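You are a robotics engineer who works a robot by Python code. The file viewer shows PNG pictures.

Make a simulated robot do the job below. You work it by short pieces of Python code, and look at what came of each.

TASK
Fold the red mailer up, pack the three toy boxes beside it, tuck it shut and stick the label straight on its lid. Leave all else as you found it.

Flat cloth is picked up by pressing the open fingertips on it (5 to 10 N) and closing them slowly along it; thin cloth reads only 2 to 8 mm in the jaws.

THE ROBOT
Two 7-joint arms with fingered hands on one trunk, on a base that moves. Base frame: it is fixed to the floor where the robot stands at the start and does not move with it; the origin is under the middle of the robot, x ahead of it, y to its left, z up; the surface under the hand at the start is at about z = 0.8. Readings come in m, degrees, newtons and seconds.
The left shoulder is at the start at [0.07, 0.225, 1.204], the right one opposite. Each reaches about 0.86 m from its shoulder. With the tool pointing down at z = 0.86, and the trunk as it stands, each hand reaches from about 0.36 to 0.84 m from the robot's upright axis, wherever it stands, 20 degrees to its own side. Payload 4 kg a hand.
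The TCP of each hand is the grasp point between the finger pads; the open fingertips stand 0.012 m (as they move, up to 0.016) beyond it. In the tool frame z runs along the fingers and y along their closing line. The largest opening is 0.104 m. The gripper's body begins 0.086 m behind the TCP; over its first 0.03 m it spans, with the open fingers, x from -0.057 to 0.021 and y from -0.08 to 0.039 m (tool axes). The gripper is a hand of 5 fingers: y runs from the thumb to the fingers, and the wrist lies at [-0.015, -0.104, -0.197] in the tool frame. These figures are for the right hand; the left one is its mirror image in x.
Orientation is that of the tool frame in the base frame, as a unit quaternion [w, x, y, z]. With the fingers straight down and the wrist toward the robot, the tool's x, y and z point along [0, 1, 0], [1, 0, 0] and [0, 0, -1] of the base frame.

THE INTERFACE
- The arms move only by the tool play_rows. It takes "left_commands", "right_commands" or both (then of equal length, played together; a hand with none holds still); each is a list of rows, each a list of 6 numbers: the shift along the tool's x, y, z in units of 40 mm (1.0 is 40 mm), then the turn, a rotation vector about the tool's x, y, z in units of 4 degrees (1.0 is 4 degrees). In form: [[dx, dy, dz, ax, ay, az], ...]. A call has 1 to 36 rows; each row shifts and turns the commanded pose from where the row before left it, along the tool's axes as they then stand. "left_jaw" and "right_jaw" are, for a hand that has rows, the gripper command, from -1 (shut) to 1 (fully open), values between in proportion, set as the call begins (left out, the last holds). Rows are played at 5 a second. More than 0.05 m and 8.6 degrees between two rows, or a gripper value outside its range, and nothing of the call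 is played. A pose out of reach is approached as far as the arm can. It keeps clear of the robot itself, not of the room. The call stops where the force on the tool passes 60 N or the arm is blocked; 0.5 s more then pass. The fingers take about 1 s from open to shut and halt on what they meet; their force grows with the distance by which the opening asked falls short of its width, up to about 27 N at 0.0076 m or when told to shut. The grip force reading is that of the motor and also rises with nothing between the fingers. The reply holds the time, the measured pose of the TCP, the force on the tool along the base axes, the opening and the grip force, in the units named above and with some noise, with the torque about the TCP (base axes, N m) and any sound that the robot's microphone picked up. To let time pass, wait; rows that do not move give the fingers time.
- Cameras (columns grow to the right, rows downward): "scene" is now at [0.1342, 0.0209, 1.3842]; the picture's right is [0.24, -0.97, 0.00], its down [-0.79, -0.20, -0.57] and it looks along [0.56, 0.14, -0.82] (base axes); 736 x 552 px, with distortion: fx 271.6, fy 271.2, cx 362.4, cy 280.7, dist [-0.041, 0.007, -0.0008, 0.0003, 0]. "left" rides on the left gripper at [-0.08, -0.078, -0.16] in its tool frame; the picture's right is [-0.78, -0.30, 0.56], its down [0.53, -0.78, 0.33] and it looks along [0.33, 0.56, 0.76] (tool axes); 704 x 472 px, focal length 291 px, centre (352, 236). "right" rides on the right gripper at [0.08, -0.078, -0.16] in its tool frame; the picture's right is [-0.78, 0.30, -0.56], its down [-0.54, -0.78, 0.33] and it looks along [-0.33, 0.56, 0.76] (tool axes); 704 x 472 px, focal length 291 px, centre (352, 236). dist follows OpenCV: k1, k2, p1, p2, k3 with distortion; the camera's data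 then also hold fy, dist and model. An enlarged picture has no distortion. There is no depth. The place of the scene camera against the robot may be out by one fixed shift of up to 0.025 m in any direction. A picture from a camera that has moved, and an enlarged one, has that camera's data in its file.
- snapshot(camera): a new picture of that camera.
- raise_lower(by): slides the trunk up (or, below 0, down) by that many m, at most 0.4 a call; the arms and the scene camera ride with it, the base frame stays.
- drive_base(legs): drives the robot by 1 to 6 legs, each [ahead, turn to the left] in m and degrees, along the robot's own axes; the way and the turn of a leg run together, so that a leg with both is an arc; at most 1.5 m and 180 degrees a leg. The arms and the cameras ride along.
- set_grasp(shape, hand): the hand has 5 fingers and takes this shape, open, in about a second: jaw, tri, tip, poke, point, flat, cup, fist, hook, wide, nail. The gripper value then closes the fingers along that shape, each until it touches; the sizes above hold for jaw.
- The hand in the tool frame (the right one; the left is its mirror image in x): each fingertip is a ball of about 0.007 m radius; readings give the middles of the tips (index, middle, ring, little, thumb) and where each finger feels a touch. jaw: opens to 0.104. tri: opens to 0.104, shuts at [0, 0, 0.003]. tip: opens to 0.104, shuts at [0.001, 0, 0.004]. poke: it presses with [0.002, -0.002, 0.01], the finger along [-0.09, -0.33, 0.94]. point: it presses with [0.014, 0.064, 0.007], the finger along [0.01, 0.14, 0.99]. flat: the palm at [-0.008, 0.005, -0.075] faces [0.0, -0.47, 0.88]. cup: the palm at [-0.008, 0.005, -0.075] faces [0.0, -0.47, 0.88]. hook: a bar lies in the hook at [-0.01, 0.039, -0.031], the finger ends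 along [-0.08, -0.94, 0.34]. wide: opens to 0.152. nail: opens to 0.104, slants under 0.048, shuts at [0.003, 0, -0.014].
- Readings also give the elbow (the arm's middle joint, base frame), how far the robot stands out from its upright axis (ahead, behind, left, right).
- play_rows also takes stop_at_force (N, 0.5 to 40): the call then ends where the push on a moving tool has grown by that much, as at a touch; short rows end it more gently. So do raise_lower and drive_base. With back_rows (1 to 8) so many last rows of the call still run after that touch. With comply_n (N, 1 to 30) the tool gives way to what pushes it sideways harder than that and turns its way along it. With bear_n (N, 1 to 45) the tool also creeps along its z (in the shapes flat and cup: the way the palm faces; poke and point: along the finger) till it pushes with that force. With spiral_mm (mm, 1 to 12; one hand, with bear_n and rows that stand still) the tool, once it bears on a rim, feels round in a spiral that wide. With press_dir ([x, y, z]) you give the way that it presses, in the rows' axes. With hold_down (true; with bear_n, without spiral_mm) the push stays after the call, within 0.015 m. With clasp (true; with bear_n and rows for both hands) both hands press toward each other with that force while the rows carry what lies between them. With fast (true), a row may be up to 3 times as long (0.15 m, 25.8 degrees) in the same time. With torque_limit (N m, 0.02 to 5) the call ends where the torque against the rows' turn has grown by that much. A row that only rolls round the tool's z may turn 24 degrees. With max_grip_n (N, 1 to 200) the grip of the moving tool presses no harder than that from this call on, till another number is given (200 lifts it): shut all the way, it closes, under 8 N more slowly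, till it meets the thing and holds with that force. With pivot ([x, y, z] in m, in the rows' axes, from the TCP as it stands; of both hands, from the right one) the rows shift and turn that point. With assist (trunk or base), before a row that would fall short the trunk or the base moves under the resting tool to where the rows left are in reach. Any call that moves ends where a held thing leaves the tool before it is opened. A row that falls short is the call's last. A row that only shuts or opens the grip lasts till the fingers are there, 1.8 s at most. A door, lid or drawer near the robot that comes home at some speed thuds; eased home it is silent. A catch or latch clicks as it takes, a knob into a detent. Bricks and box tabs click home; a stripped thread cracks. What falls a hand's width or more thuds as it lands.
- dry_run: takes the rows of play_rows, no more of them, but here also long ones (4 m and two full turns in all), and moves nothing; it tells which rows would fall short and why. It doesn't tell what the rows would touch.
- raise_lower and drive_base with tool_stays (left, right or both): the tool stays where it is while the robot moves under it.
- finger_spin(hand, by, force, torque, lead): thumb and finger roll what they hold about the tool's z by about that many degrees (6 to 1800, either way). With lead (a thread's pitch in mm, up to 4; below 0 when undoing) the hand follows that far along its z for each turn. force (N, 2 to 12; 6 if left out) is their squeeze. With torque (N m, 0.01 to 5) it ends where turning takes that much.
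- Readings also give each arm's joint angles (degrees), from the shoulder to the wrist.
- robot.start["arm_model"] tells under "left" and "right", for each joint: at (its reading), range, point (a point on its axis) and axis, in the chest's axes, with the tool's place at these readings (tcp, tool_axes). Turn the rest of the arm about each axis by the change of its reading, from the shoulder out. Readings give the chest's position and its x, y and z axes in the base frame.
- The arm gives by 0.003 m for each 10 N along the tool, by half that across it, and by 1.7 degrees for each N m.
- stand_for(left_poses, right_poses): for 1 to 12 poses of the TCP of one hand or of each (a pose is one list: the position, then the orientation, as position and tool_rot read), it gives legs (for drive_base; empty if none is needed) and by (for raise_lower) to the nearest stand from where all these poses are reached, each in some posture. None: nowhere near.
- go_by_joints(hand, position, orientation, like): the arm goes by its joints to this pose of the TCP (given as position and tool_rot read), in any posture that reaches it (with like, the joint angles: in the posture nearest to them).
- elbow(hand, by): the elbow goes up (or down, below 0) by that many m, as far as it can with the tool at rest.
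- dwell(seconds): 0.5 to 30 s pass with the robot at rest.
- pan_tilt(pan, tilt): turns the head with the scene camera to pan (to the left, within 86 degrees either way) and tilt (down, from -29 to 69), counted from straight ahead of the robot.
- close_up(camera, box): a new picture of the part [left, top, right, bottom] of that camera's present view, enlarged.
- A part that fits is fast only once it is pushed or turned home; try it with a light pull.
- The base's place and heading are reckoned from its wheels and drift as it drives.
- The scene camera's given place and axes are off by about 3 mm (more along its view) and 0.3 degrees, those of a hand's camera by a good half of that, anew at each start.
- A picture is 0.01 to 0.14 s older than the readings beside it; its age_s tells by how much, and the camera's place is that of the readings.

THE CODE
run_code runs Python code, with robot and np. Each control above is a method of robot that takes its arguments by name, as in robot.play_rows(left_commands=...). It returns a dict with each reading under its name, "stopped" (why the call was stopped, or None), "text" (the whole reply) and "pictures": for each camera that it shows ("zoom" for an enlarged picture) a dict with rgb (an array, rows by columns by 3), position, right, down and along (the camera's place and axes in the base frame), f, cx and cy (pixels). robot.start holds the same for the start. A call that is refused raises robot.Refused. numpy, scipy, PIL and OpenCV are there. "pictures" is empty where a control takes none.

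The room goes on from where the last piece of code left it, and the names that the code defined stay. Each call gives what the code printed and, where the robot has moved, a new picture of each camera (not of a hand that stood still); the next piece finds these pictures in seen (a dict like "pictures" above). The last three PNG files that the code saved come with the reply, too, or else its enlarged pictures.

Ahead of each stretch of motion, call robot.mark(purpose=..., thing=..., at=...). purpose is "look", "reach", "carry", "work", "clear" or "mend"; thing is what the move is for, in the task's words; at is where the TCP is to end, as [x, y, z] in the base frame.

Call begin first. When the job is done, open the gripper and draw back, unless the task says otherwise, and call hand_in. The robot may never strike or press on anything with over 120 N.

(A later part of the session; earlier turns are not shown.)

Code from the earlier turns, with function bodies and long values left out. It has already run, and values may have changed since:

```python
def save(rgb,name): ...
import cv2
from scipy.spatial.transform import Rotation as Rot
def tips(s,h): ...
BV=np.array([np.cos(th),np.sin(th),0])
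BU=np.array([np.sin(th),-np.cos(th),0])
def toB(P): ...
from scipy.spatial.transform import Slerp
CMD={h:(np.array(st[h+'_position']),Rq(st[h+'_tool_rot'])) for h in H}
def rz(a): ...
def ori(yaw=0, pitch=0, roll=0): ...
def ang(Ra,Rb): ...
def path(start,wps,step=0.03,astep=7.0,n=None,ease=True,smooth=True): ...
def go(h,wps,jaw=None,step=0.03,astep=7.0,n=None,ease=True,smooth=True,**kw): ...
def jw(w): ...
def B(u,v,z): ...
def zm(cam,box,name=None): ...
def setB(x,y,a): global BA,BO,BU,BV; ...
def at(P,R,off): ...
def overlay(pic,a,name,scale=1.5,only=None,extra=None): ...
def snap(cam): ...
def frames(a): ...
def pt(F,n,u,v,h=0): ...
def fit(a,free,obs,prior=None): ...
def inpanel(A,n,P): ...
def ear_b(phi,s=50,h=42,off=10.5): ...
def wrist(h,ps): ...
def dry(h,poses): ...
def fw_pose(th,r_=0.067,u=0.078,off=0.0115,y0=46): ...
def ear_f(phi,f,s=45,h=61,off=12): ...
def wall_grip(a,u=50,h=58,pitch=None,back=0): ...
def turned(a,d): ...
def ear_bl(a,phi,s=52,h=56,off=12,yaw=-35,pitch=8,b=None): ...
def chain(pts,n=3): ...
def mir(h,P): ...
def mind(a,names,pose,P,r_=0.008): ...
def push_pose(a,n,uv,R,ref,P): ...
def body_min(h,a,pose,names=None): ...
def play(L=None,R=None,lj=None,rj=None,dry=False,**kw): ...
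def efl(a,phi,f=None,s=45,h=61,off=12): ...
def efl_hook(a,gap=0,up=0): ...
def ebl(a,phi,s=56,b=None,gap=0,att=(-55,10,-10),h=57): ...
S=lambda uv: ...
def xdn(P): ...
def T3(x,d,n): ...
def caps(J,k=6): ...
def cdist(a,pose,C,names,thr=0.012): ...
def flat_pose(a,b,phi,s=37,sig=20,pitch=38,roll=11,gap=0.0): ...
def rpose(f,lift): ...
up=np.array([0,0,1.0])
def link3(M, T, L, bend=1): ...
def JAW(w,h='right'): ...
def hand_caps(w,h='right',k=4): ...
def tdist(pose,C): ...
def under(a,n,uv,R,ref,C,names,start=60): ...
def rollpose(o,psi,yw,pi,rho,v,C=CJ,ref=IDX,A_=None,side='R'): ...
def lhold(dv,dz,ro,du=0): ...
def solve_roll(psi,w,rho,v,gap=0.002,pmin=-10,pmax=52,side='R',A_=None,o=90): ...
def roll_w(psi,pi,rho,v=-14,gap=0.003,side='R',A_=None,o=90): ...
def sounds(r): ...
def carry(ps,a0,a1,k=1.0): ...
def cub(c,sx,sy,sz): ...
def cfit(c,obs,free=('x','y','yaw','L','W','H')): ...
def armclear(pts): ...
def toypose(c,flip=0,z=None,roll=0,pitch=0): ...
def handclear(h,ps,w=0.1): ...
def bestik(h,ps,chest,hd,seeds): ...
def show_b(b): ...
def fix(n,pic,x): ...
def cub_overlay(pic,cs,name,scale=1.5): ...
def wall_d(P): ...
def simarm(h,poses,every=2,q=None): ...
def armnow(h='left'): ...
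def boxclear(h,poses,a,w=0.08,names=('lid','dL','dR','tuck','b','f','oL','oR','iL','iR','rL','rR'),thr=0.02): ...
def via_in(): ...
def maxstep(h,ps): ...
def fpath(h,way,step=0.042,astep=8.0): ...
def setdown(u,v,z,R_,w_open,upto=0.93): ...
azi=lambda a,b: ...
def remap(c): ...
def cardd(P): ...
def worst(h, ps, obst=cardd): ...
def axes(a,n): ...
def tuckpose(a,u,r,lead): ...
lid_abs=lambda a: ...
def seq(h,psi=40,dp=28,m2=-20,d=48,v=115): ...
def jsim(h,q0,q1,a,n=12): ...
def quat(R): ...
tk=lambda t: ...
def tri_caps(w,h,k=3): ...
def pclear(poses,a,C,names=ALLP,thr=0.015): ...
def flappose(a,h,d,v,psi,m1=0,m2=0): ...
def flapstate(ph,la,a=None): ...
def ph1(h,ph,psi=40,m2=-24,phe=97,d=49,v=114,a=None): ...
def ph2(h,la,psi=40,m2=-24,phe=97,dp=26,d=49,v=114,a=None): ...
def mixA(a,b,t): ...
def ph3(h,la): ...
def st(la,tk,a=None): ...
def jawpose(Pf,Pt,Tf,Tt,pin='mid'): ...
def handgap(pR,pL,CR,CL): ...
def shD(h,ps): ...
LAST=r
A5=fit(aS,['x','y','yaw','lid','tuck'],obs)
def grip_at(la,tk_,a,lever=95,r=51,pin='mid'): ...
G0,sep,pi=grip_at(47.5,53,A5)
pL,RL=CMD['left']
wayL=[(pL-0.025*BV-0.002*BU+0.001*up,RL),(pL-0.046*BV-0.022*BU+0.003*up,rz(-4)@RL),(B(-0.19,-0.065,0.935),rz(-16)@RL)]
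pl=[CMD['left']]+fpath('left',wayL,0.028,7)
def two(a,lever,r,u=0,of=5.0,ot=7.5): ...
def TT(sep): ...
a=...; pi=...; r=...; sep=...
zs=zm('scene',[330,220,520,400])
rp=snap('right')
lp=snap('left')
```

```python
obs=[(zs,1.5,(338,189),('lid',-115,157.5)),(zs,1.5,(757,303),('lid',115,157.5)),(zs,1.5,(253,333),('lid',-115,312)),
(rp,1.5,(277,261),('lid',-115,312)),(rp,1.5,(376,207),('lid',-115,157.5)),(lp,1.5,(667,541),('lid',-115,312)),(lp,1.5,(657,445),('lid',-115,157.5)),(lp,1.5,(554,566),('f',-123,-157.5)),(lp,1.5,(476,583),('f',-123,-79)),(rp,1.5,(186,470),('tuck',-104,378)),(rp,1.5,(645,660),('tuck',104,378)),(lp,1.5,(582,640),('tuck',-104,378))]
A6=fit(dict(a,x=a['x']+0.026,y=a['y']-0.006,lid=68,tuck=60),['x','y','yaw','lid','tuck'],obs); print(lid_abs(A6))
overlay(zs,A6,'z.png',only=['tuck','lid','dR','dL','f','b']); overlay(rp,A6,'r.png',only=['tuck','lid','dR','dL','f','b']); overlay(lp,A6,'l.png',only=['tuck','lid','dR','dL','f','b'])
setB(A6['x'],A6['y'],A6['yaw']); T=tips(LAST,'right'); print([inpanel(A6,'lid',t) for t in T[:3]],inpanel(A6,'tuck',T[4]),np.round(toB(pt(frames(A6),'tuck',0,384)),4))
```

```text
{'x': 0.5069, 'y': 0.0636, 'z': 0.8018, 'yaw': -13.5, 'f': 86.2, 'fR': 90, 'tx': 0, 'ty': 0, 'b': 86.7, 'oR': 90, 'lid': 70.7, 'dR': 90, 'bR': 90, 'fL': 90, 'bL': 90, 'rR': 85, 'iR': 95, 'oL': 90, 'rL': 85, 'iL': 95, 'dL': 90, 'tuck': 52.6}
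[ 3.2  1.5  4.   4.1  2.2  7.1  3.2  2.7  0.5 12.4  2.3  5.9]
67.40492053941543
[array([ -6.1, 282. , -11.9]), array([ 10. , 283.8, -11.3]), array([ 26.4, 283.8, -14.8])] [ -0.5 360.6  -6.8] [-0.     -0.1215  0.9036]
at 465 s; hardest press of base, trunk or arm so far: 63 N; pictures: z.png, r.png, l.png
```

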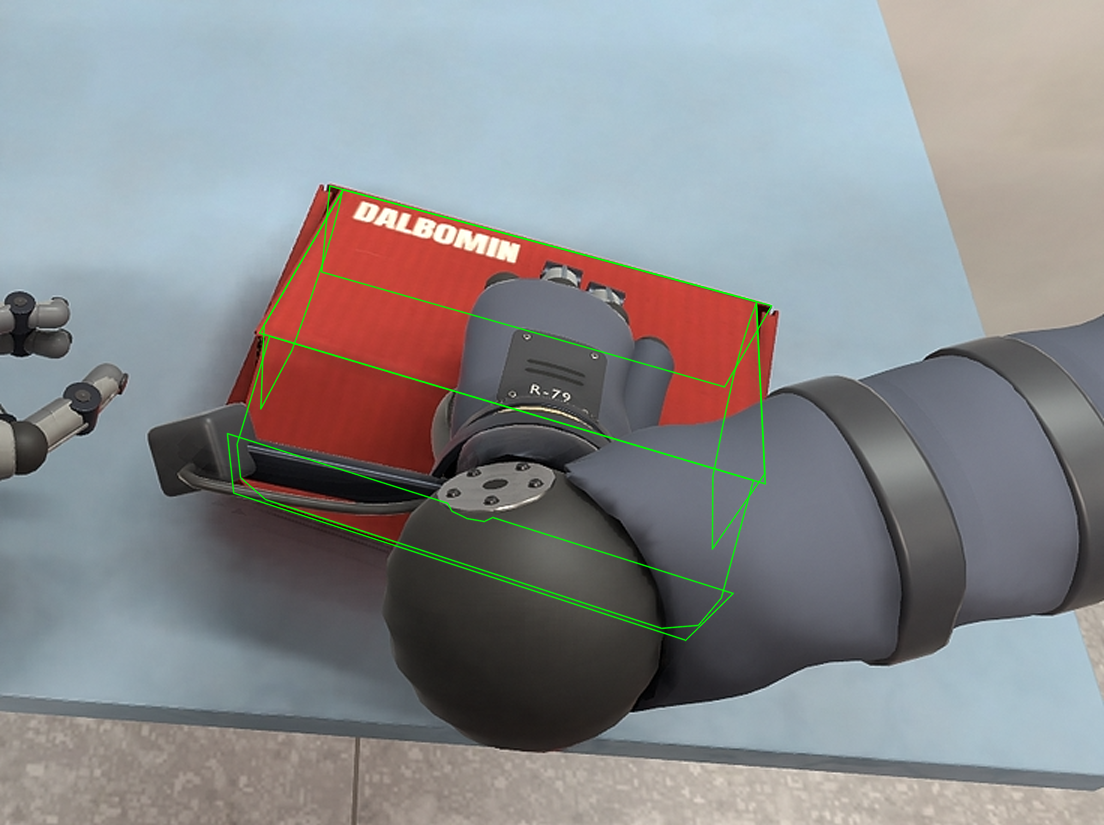

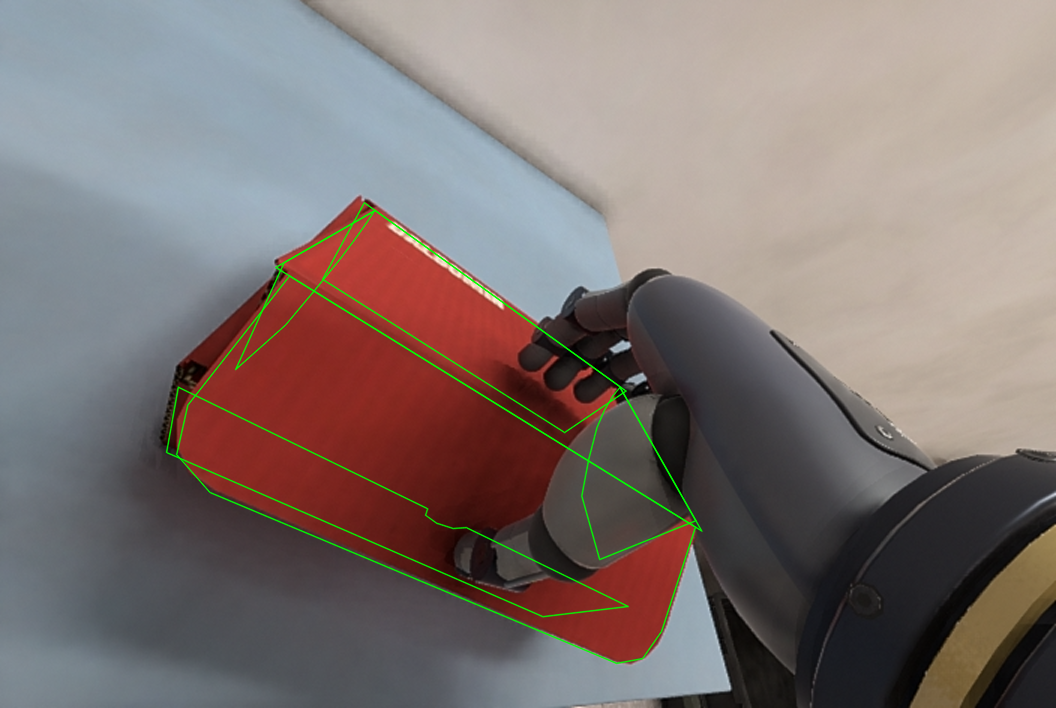

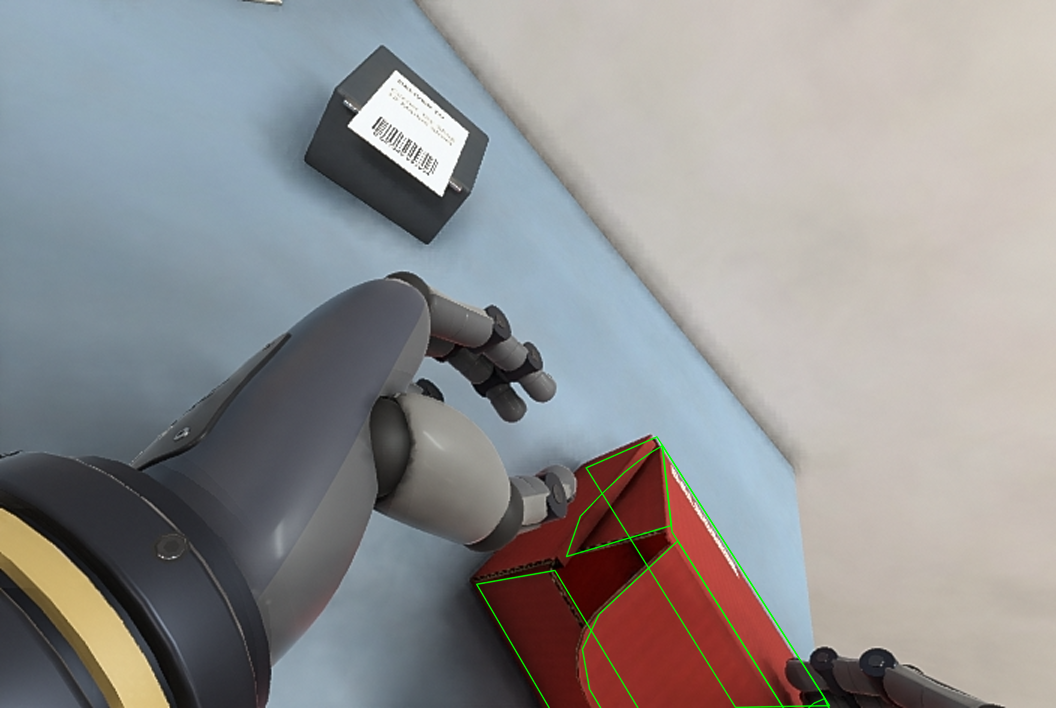

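```python
def Rfrom(y,z):
    z=np.array(z,float); z/=np.linalg.norm(z); y=np.array(y,float); y=y-z*(y@z); y/=np.linalg.norm(y); return np.c_[np.cross(y,z),y,z]
Rb=rz(-5)@Rfrom(BV,BU-up); CLo=tri_caps(0.1,'left',5)
def backstop(v): return at(B(0.012,v,0.858),Rb,np.array([0,-0.058,0.002]))
for v in(0.090,0.093,0.096,0.099): print(v,cdist(A6,backstop(v),CLo,['b','lid'],0.02))
bs=backstop(0.0965); print(np.round(toB(bs[0]),3),np.round(toB(wrist('left',bs)),3),shD('left',bs))
pL,RL=CMD['left']; sl=Slerp([0,1],Rot.from_matrix([RL,Rb])); print(np.round(toB(pL),3),ang(RL,Rb))
wayL=[(B(-0.205,0.03,0.945),sl(0.4).as_matrix()),(B(-0.15,0.15,0.935),sl(0.85).as_matrix()),(B(-0.05,0.178,0.90),Rb),(bs[0]+0.012*BV,Rb),bs]
pl=fpath('left',wayL,0.04,7.8); print(len(pl),pclear(pl,A6,CLo,thr=0.02))
print(min(handgap(CMD['right'],p_,hand_caps(0.064,'right',3),tri_caps(0.1,'left')) for p_ in pl),dry('left',pl),[worst('left',p_)[0] for p_ in pl[::3]])
```

```text
0.09 {'thb/b': np.float64(-4.9), 'thb/lid': np.float64(-3.4)}
0.093 {'thb/b': np.float64(-1.9), 'thb/lid': np.float64(-0.5)}
0.096 {'thb/lid': np.float64(2.5), 'thb/b': np.float64(1.1)}
0.099 {'thb/b': np.float64(4.1), 'thb/lid': np.float64(5.4)}
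[0.016 0.154 0.859] [-0.143  0.064  0.988] 0.55
[-0.19  -0.099  0.935] 74.3949678157617
15 {'thb/b': (1.6, 14), 'thb/lid': (3.0, 14)}
(0.08, 'cam', 'cam') every row is in reach [0.26, 0.292, 0.243, 0.246, 0.289]
at 465 s; hardest press of base, trunk or arm so far: 63 N; pictures: scene
```

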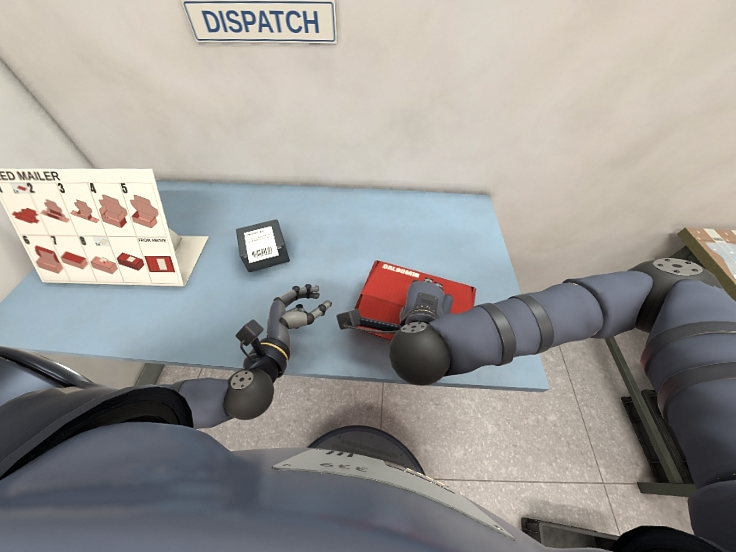

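```python
robot.mark(purpose='mend',thing='steady the red mailer from behind, as it slid under the tuck push',at=[float(x) for x in bs[0]])
r=play(L=pl,lj=1.0)
print(np.round([toB(t) for t in tips(LAST,'left')],4))
zs=zm('scene',[330,200,520,380]); rp=snap('right'); lp=snap('left')
overlay(zs,A6,'z.png',only=['tuck','lid','f','b']); overlay(lp,A6,'l.png',only=['tuck','lid','f','b'])
```

```text
t 468.7 stopped: None
  left [0.6549 0.0106 0.8593] err [ 1.5 -1.7 -0.1] 0.4 F [-0.4, -0.1, -0.1] w 0.1029 g 0.2
  right [0.4424 0.0796 0.9336] err [-0.4  0.3  0.4] 0.3 F [0.4, 0.2, 0.9] w 0.066 g 0.0
  | right_touch: [-, -, -, -, [0.0003, -0.039, 0.0099]]
[[ 0.0313  0.2088  0.8633]
 [ 0.0183  0.2154  0.8493]
 [-0.0406  0.1541  0.8812]
 [-0.0531  0.1537  0.8776]
 [ 0.0127  0.0961  0.8581]]
at 469 s; hardest press of base, trunk or arm so far: 63 N; pictures: scene, right, left, z.png, l.png
```

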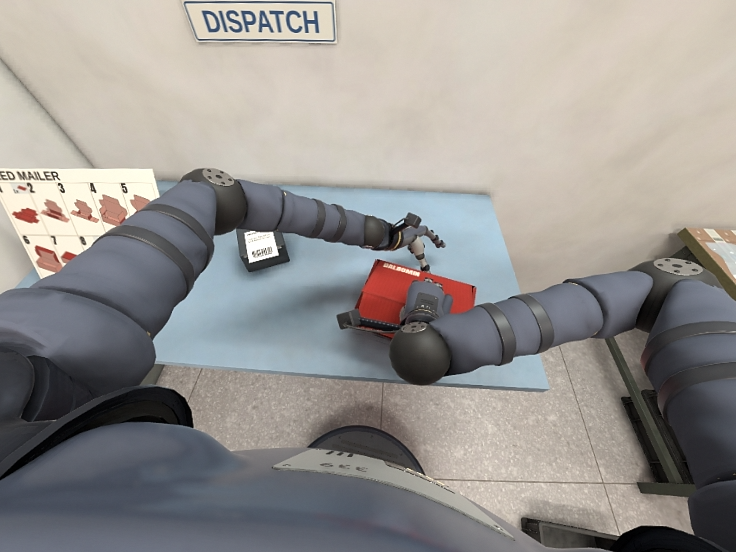

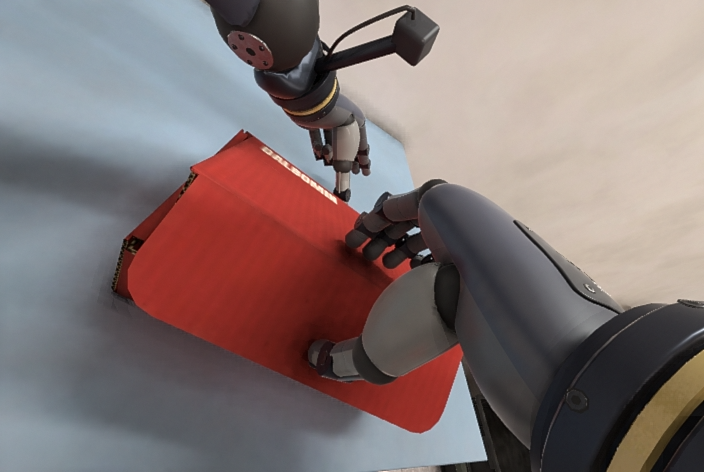

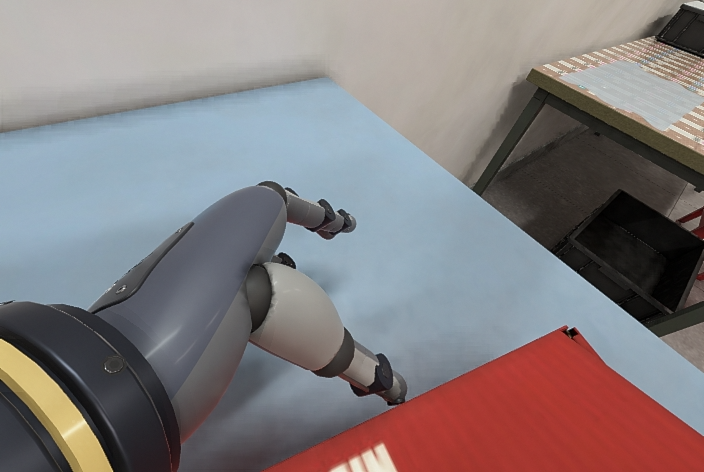

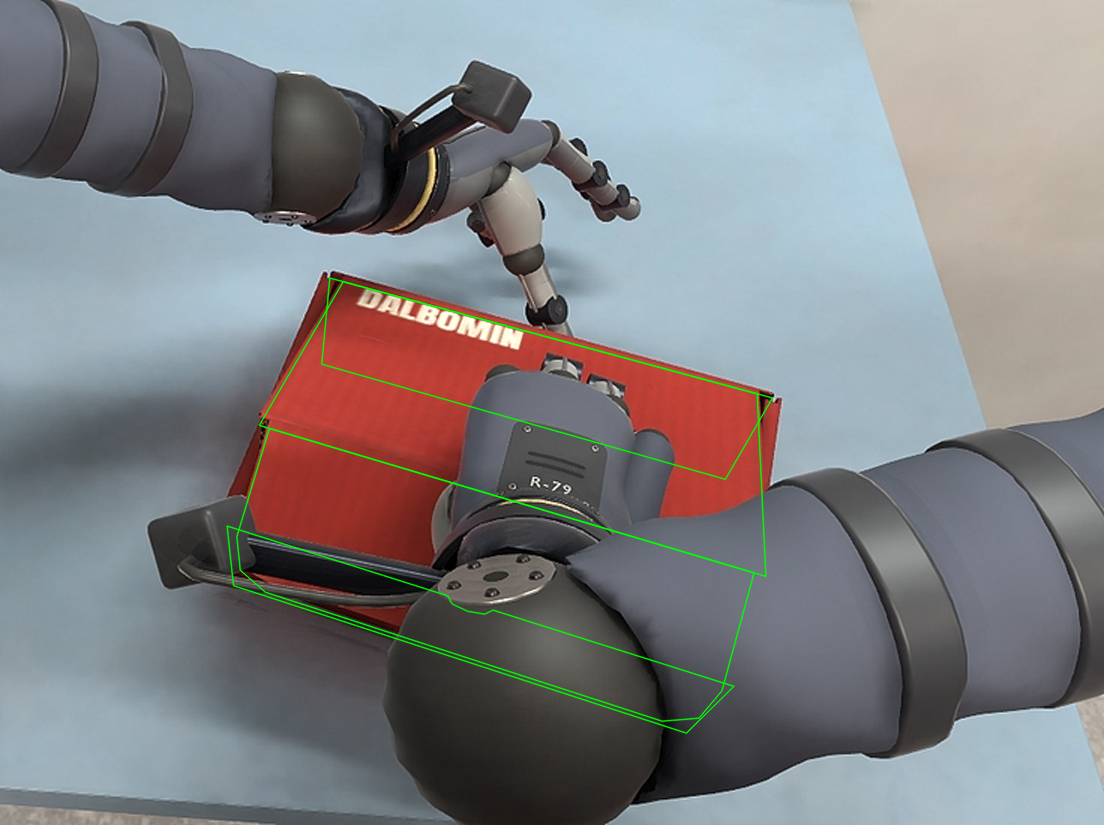

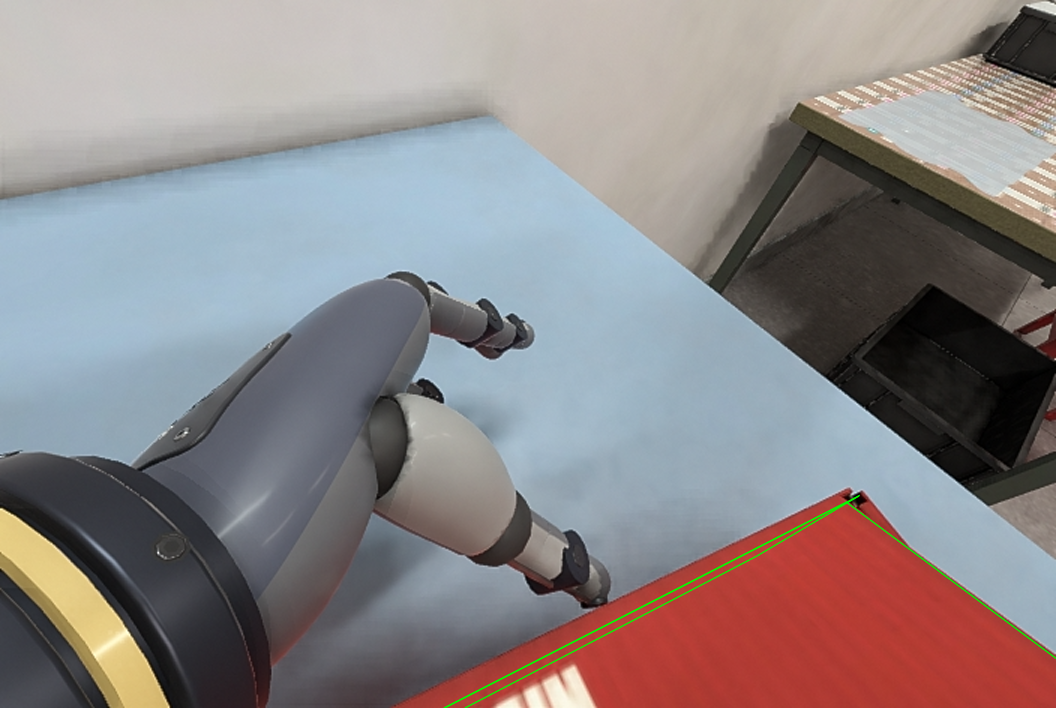

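```python
rz1=zm('right',[80,100,380,400]); save(cv2.resize(np.ascontiguousarray(rz1['rgb']).astype(np.uint8),None,fx=1.5,fy=1.5,interpolation=cv2.INTER_CUBIC),'rz.png')
print(LAST['right_fingertips'])
obs=[(zs,1.5,(341,277),('lid',-115,157.5)),(zs,1.5,(760,391),('lid',115,157.5)),(zs,1.5,(260,414),('lid',-115,312)),
(rp,1.0,(191,168),('lid',-115,312)),(rp,1.0,(254,137),('lid',-115,157.5)),(rp,1.0,(134,303),('tuck',-104,378)),(rp,1.0,(430,429),('tuck',104,378)),(lp,1.5,(846,496),('lid',115,157.5))]
A7=fit(A6,['x','y','yaw','lid','tuck'],obs); print(lid_abs(A7))
overlay(rz1,A7,'r.png',only=['tuck','lid','dR','dL','f','b']); overlay(zs,A7,'z.png',only=['tuck','lid','f','b'])
setB(A7['x'],A7['y'],A7['yaw']); T=tips(LAST,'right'); print([inpanel(A7,'lid',t) for t in T[:3]],inpanel(A7,'tuck',T[4]),np.round(toB(pt(frames(A7),'tuck',0,384)),4))
```

```text
[[0.0054, 0.0399, 0.0044], [-0.0107, 0.0381, 0.0038], [-0.0271, 0.0401, 0.001], [-0.0424, 0.042, -0.0127], [-0.0002, -0.0406, 0.0033]]
{'x': 0.5078, 'y': 0.0617, 'z': 0.8018, 'yaw': -13.2, 'f': 86.2, 'fR': 90, 'tx': 0, 'ty': 0, 'b': 86.7, 'oR': 90, 'lid': 68.6, 'dR': 90, 'bR': 90, 'fL': 90, 'bL': 90, 'rR': 85, 'iR': 95, 'oL': 90, 'rL': 85, 'iL': 95, 'dL': 90, 'tuck': 59.3}
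[3.8 0.5 3.3 3.1 4.6 9.5 0.7 1.2]
65.3459965353916
[array([ -7.7, 283.3,  -6.8]), array([  8.4, 285.1,  -6.1]), array([ 24.8, 285.2,  -9.6])] [ -2.2 366.3  -8.4] [ 0.     -0.1162  0.9038]
at 469 s; hardest press of base, trunk or arm so far: 63 N; pictures: rz.png, r.png, z.png
```

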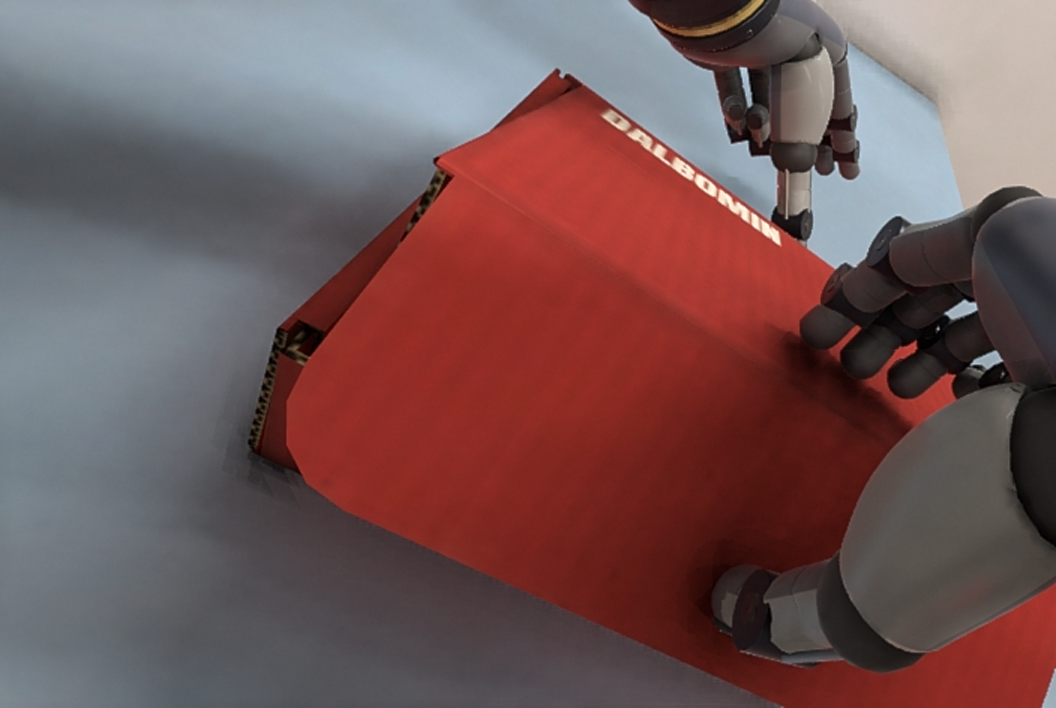

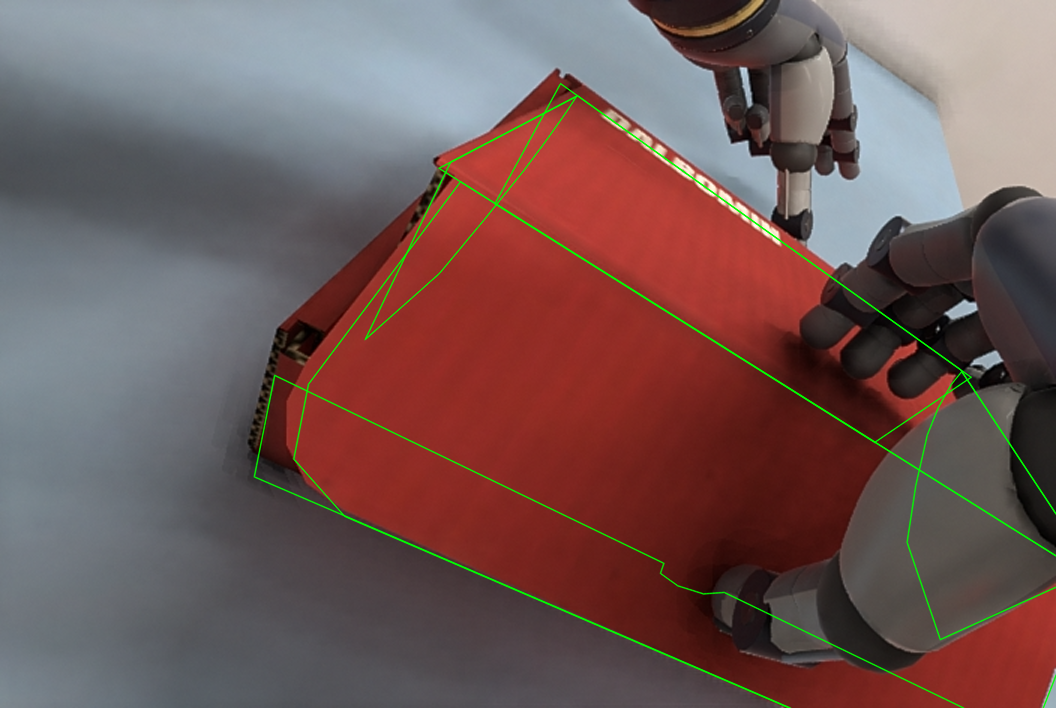

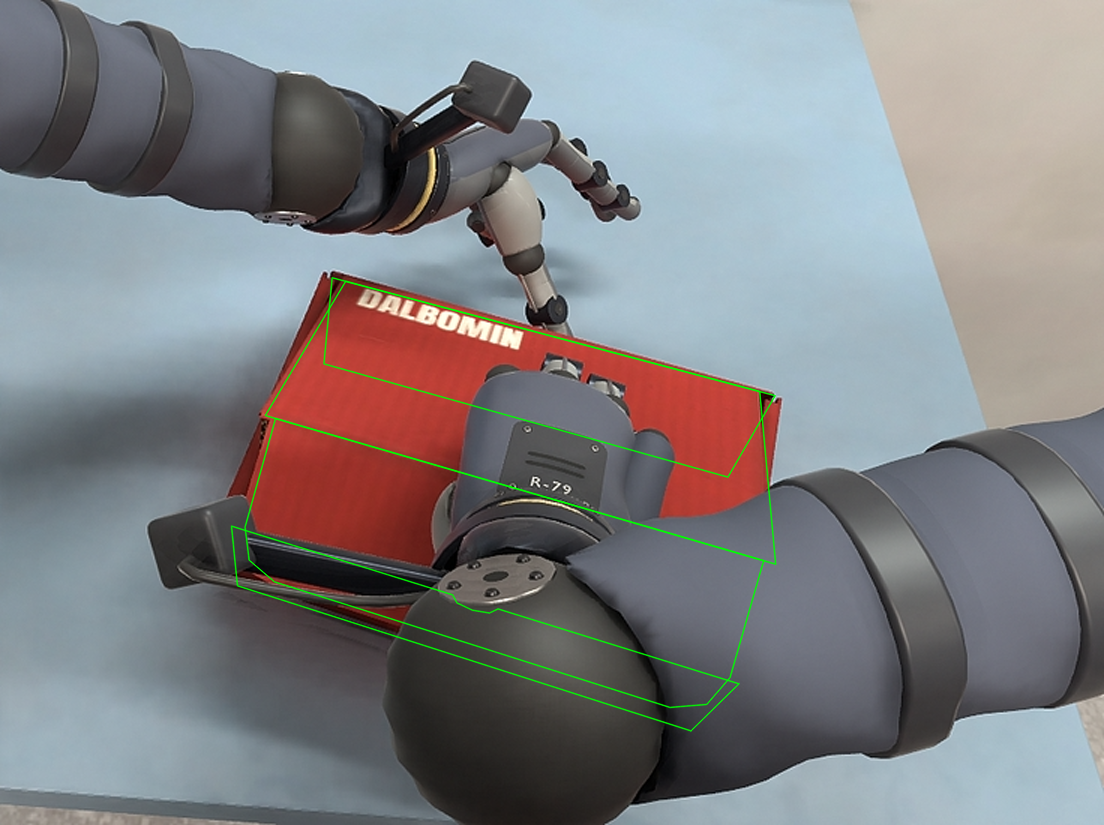

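```python
Tt=np.array([0,-0.0406,0.0033]); Tf=np.array([0,0.039,0.0041])
def thumbpose(la,tk_,a,r=53,gap=8,back=0.0,u=0):
    s_=st(la,tk_,a); F=frames(s_); Pt=pt(F,'tuck',u,312+r,-7.8)+back*BV
    def f(pi):
        ps=at(Pt,ori(BA,pi),Tt); return -inpanel(s_,'lid',ps[0]+ps[1]@Tf-back*BV)[2]-6.5-gap
    from scipy.optimize import brentq
    pi=brentq(f,-20,60); return at(Pt,ori(BA,pi),Tt),pi
g,pi=thumbpose(65.5,59,A7,gap=1); print(g[0]-CMD['right'][0],pi,ang(g[1],CMD['right'][1]))
W=[(65.3,64,4,0.001),(64.8,70,7,0.002),(63.8,76,8,0.003),(62.3,81,8,0.004),(60.8,86,8,0.0045)]
ps=[thumbpose(l_,t_,A7,gap=g_,back=b_)[0] for l_,t_,g_,b_ in W]; print([round(thumbpose(l_,t_,A7,gap=g_,back=b_)[1],1) for l_,t_,g_,b_ in W],maxstep('right',ps))
robot.mark(purpose='work',thing='tuck the red mailer shut',at=[float(x) for x in thumbpose(66,101,A7,gap=2,back=0.005)[0][0]])
r=play(R=ps+[ps[-1]]*1)
print(r['right_fingertips'])
a=st(61,86,A7); a['x']+=0.003*BV[0]; a['y']+=0.003*BV[1]
zs=zm('scene',[330,200,520,380]); rz1=zm('right',[80,100,380,400]); lp=snap('left')
overlay(zs,a,'z.png',only=['tuck','lid','f','b']); overlay(rz1,a,'r.png',only=['tuck','lid','f','b'])
```

```text
[ 0.0002 -0.0023  0.0005] 13.99115264533409 0.4756955621490127
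[19.3, 24.9, 27.9, 28.4, 28.5] (np.float64(0.005111019865369227), np.float64(5.813218801344769))
t 470.4 stopped: None
  left [0.6552 0.0115 0.8608] err [ 1.8 -0.8  1.4] 0.4 F [2.3, -1.2, -0.8] w 0.0981 g 0.0
  right [0.459  0.0727 0.9382] err [-1.8 -0.1  0.4] 0.4 F [-3.3, 0.6, 1.0] w 0.0661 g 0.1
  | left_touch: [-, -, -, -, [-0.0032, -0.0655, 0.0085]]
  | right_touch: [-, -, -, -, [-0.0008, -0.0406, 0.0089]]
[[0.0054, 0.0399, 0.0044], [-0.0107, 0.0381, 0.0038], [-0.0271, 0.0401, 0.001], [-0.0424, 0.042, -0.0127], [-0.0003, -0.0415, 0.0039]]
at 471 s; hardest press of base, trunk or arm so far: 63 N; pictures: scene, right, left, z.png, r.png
```

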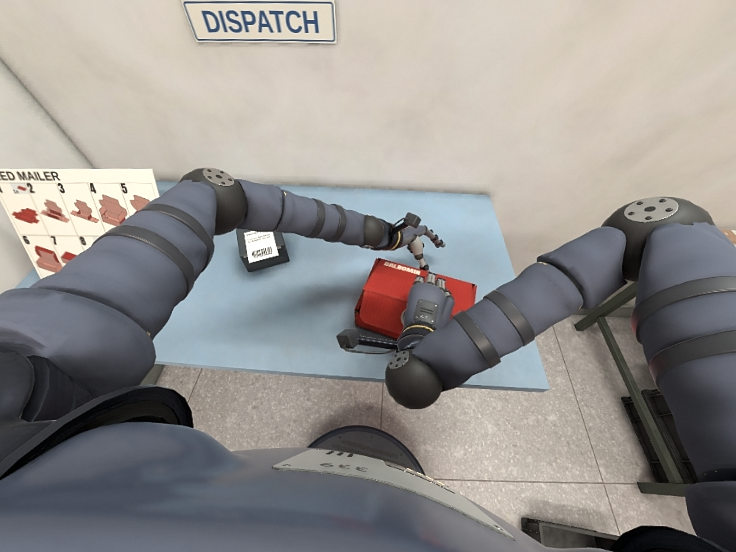

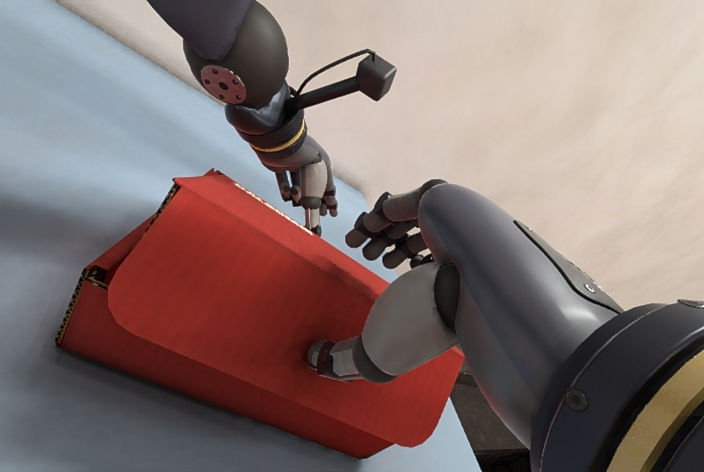

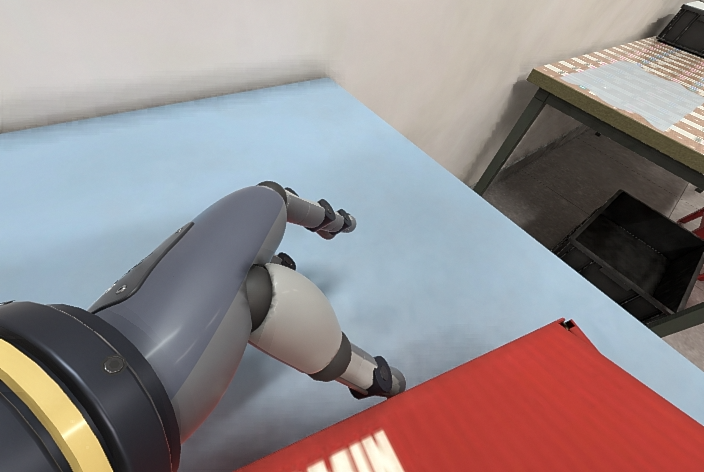

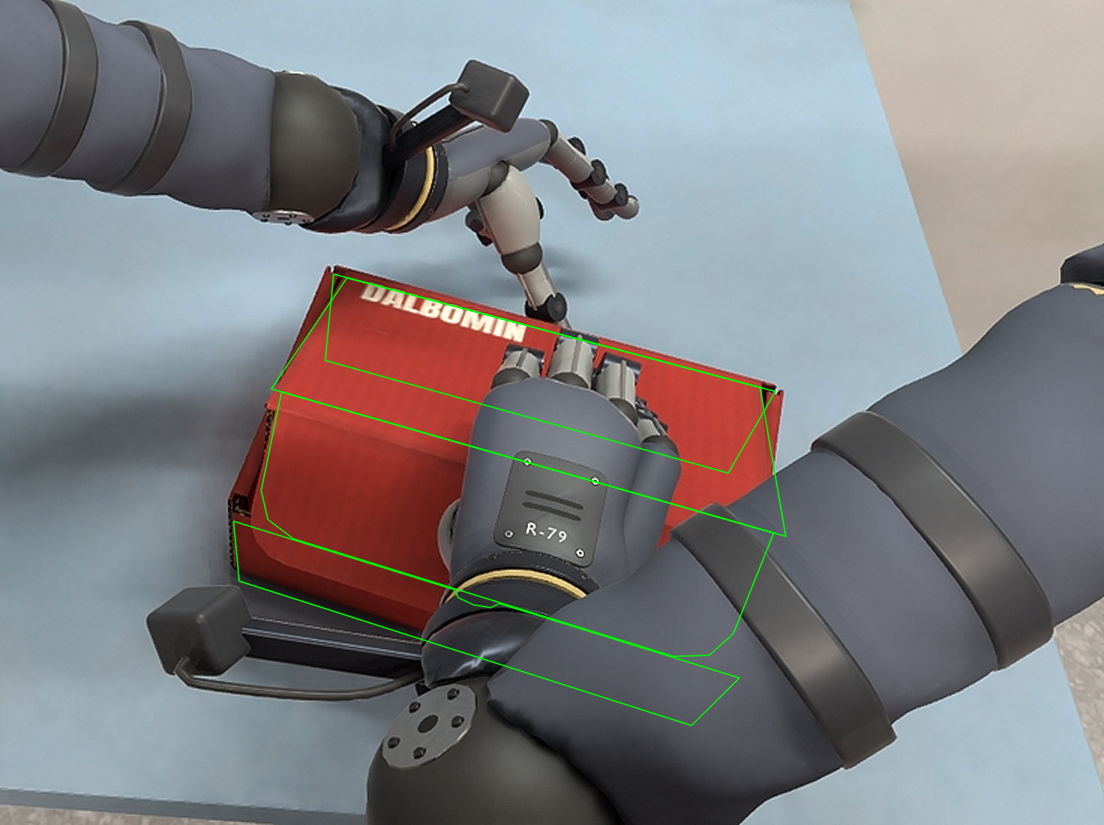

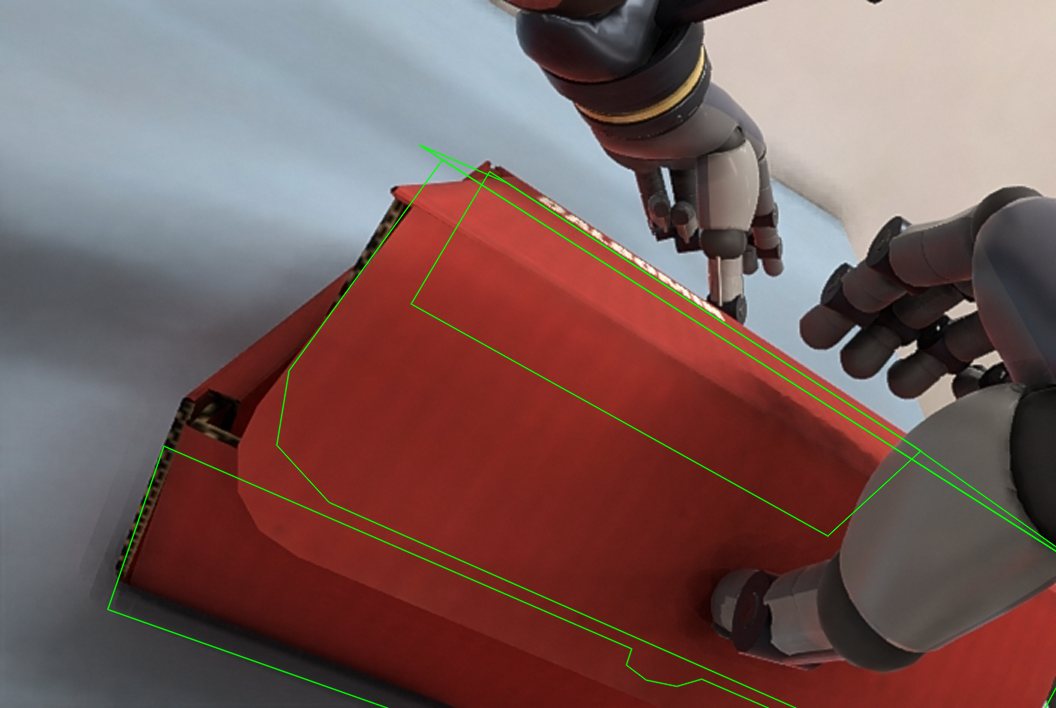

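```python
obs=[(zs,1.5,(345,270),('lid',-115,157.5)),(zs,1.5,(764,383),('lid',115,157.5)),(zs,1.5,(266,407),('lid',-115,312)),(zs,1.5,(252,545),('tuck',-104,378)),(zs,1.5,(236,514),('f',-123,-157.5)),(zs,1.5,(238,573),('f',-123,-79)),
(rz1,1.5,(394,190),('lid',-115,312)),(rz1,1.5,(510,177),('lid',-115,157.5)),(rz1,1.5,(259,529),('tuck',-104,378)),(rz1,1.5,(299,557),('tuck',-90,384)),(rz1,1.5,(187,424),('f',-123,-157.5)),(rz1,1.5,(127,582),('f',-123,-79)),(lp,1.0,(560,323),('lid',115,157.5))]
A8=fit(dict(a,lid=69,tuck=79),['x','y','yaw','lid','tuck','f','b'],obs); print(lid_abs(A8))
overlay(rz1,A8,'r.png',only=['tuck','lid','dR','dL','f','b']); overlay(zs,A8,'z.png',only=['tuck','lid','f','b'])
setB(A8['x'],A8['y'],A8['yaw']); T=tips(LAST,'right'); F=frames(A8)
print([inpanel(A8,'lid',t) for t in T[:3]],inpanel(A8,'tuck',T[4]),'tip',np.round(toB(pt(F,'tuck',0,384)),4),'wall',np.round(toB(pt(F,'f',30,-157.5)),4),'crease',np.round(toB(pt(F,'tuck',0,312)),4))
print(LAST['text'][:1500])
```

```text
{'x': 0.5168, 'y': 0.0591, 'z': 0.8018, 'yaw': -13.1, 'f': 86.0, 'fR': 90, 'tx': 0, 'ty': 0, 'b': 90.0, 'oR': 90, 'lid': 65.5, 'dR': 90, 'bR': 90, 'fL': 90, 'bL': 90, 'rR': 85, 'iR': 95, 'oL': 90, 'rL': 85, 'iL': 95, 'dL': 90, 'tuck': 77.3}
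[ 4.   2.3  2.4  8.1  2.3  3.9  1.4  3.1 24.1  2.8  3.5  5.7  2.1]
65.5217998443427
[array([ -5.5, 279.7, -24.4]), array([ 10.6, 281.3, -23.3]), array([ 27. , 282.2, -26.6])] [  0.1 354.9  -8.2] tip [ 0.     -0.1051  0.887 ] wall [ 0.03   -0.0845  0.8801] crease [ 0.     -0.0616  0.9443]
clock: 470.4
left_position: [0.6552, 0.0115, 0.8608]
left_tool_rot: [0.225, 0.75, 0.538, -0.313]
left_wrist_force: [2.3, -1.2, -0.8]
left_wrist_torque: [0.0, 0.0, 0.05]
left_gripper_width: 0.0981
left_grip_force: 0.0
left_shape: tri
left_fingertips: [[-0.0095, 0.0536, 0.0039], [0.01, 0.059, 0.0042], [0.0246, -0.0075, -0.056], [0.0359, -0.009, -0.0622], [0.0, -0.0564, 0.0018]]
left_touch: [-, -, -, -, [-0.0032, -0.0655, 0.0085]]
left_joint angles: [77.7, 17.1, -118.1, 68.6, 49.7, -0.7, 99.6]
left_elbow: [0.4673, 0.4076, 1.1601]
right_position: [0.459, 0.0727, 0.9382]
right_tool_rot: [0.19, 0.76, 0.603, 0.153]
right_wrist_force: [-3.3, 0.6, 1.0]
right_wrist_torque: [0.02, 0.13, 0.0]
right_gripper_width: 0.0661
right_grip_force: 0.1
right_shape: jaw
right_fingertips: [[0.0054, 0.0399, 0.0044], [-0.0107, 0.0381, 0.0038], [-0.0271, 0.0401, 0.001], [-0.0424, 0.042, -0.0127], [-0.0003, -0.0415, 0.0039]]
right_touch: [-, -, -, -, [-0.0008, -0.0406, 0.0089]]
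right_joint angles: [86.4, 6.6, -127.1, 129.1, 17.2, -113.7, 136.3]
right_elbow: [0.4057, -0.1448, 1.2033]
right joints allow a turn about the tool's z of: [20.0, -110.0]
trunk travel left (down, up): [-0.732, 0.208]
robot x, y, heading: [0.0499, 0.1593, -8.4]
stands out: [0.704, 0.27, 0.386, 0.327]
chest position: [0.0471, 0.1589, 1.2369]
chest axes: [[0.9901, -0.1403, -0.0001], [0.1403, 0.9901, 0.0001], [0.0001, -0.0001, 1.0]]
head pan, tilt: [14.0, 54.9]
hardest press of base, trunk or arm so far: 63 N
stops so far: 1
at 471 s; hardest press of base, trunk or arm so far: 63 N; pictures: r.png, z.png
```

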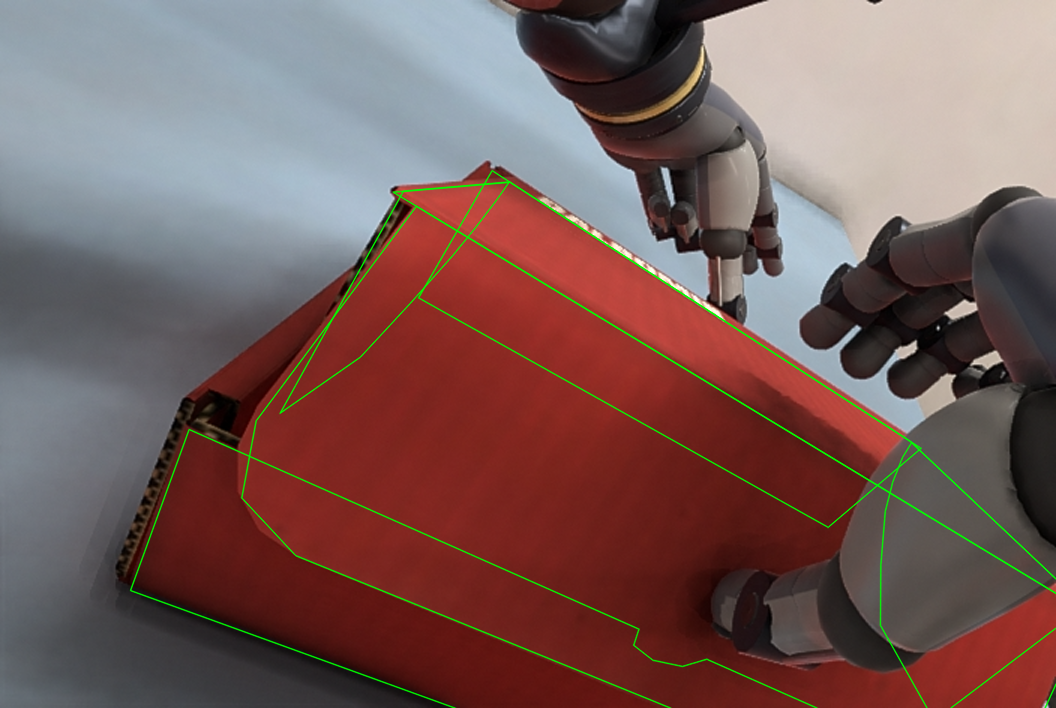

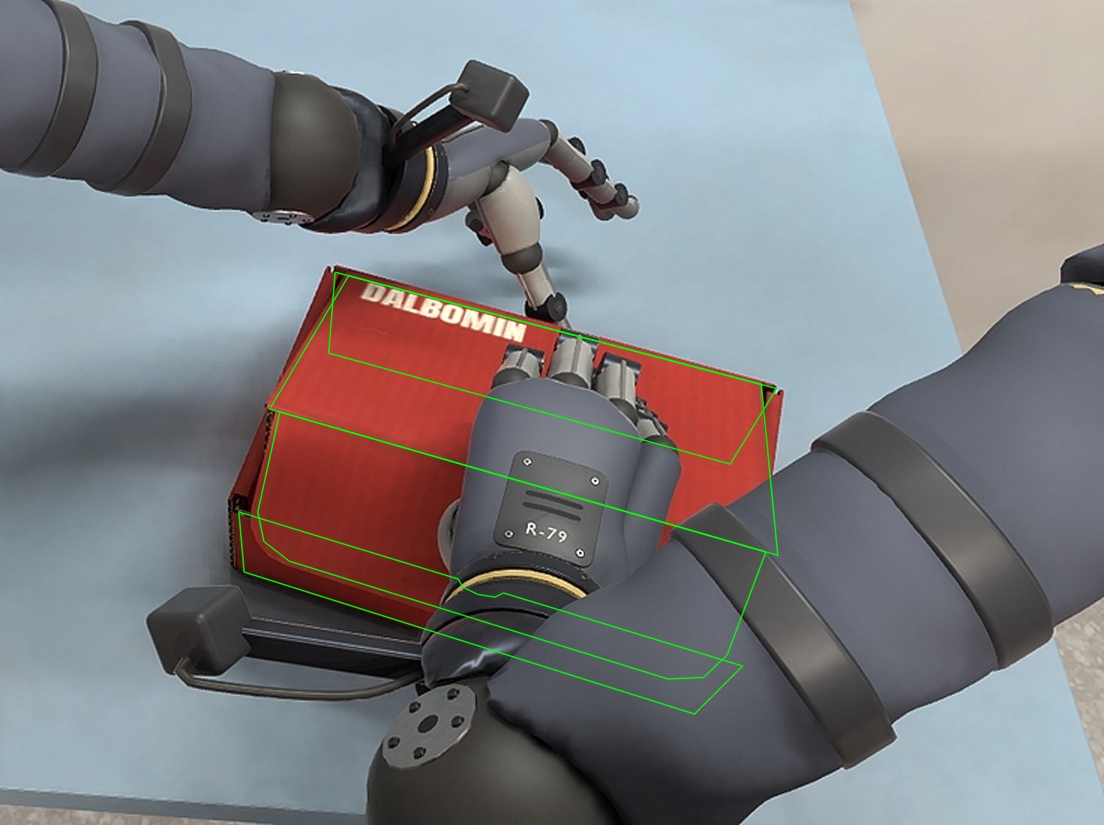

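```python
Tt=np.array([0,-0.0415,0.0039])
g,pi=thumbpose(65.5,77.3,A8,r=43,gap=17.5,back=0.0015); print(g[0]-CMD['right'][0],pi,ang(g[1],CMD['right'][1]))
W=[(65.2,81,12,0.002),(64.6,85,8,0.0025),(63.3,87,7,0.0025),(61.8,88,7,0.0025),(60.3,89,7,0.0025)]
ps=[thumbpose(l_,t_,A8,r=43,gap=g_,back=b_)[0] for l_,t_,g_,b_ in W]; print([round(thumbpose(l_,t_,A8,r=43,gap=g_,back=b_)[1],1) for l_,t_,g_,b_ in W],maxstep('right',ps),dry('right',ps))
r=play(R=ps+[ps[-1]]*1)
a=st(60.5,88,A8)
zs=zm('scene',[330,200,520,380]); rz1=zm('right',[50,100,350,400]); lp=snap('left')
overlay(zs,a,'z.png',only=['tuck','lid','f','b']); overlay(rz1,a,'r.png',only=['tuck','lid','f','b'])
```

```text
[-0.0002 -0.0006  0.0003] 28.517227870095134 0.11576000238367427
[23.3, 19.5, 17.6, 16.3, 14.9] (np.float64(0.006145166972589014), np.float64(5.237117719746485)) every row is in reach
t 472.9 stopped: None
  left [0.6555 0.0111 0.8599] err [ 2.1 -1.2  0.5] 0.5 F [4.3, -1.7, -1.6] w 0.0982 g 0.0
  right [0.475  0.0702 0.9389] err [-0.6  1.5  0.6] 0.3 F [-4.9, 1.2, 1.9] w 0.0648 g 0.1
  | left_touch: [-, -, -, -, [-0.0042, -0.0683, 0.0075]]
  | right_touch: [-, -, -, -, [-0.0009, -0.0365, 0.0071]]
at 473 s; hardest press of base, trunk or arm so far: 63 N; pictures: scene, right, z.png, r.png
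```

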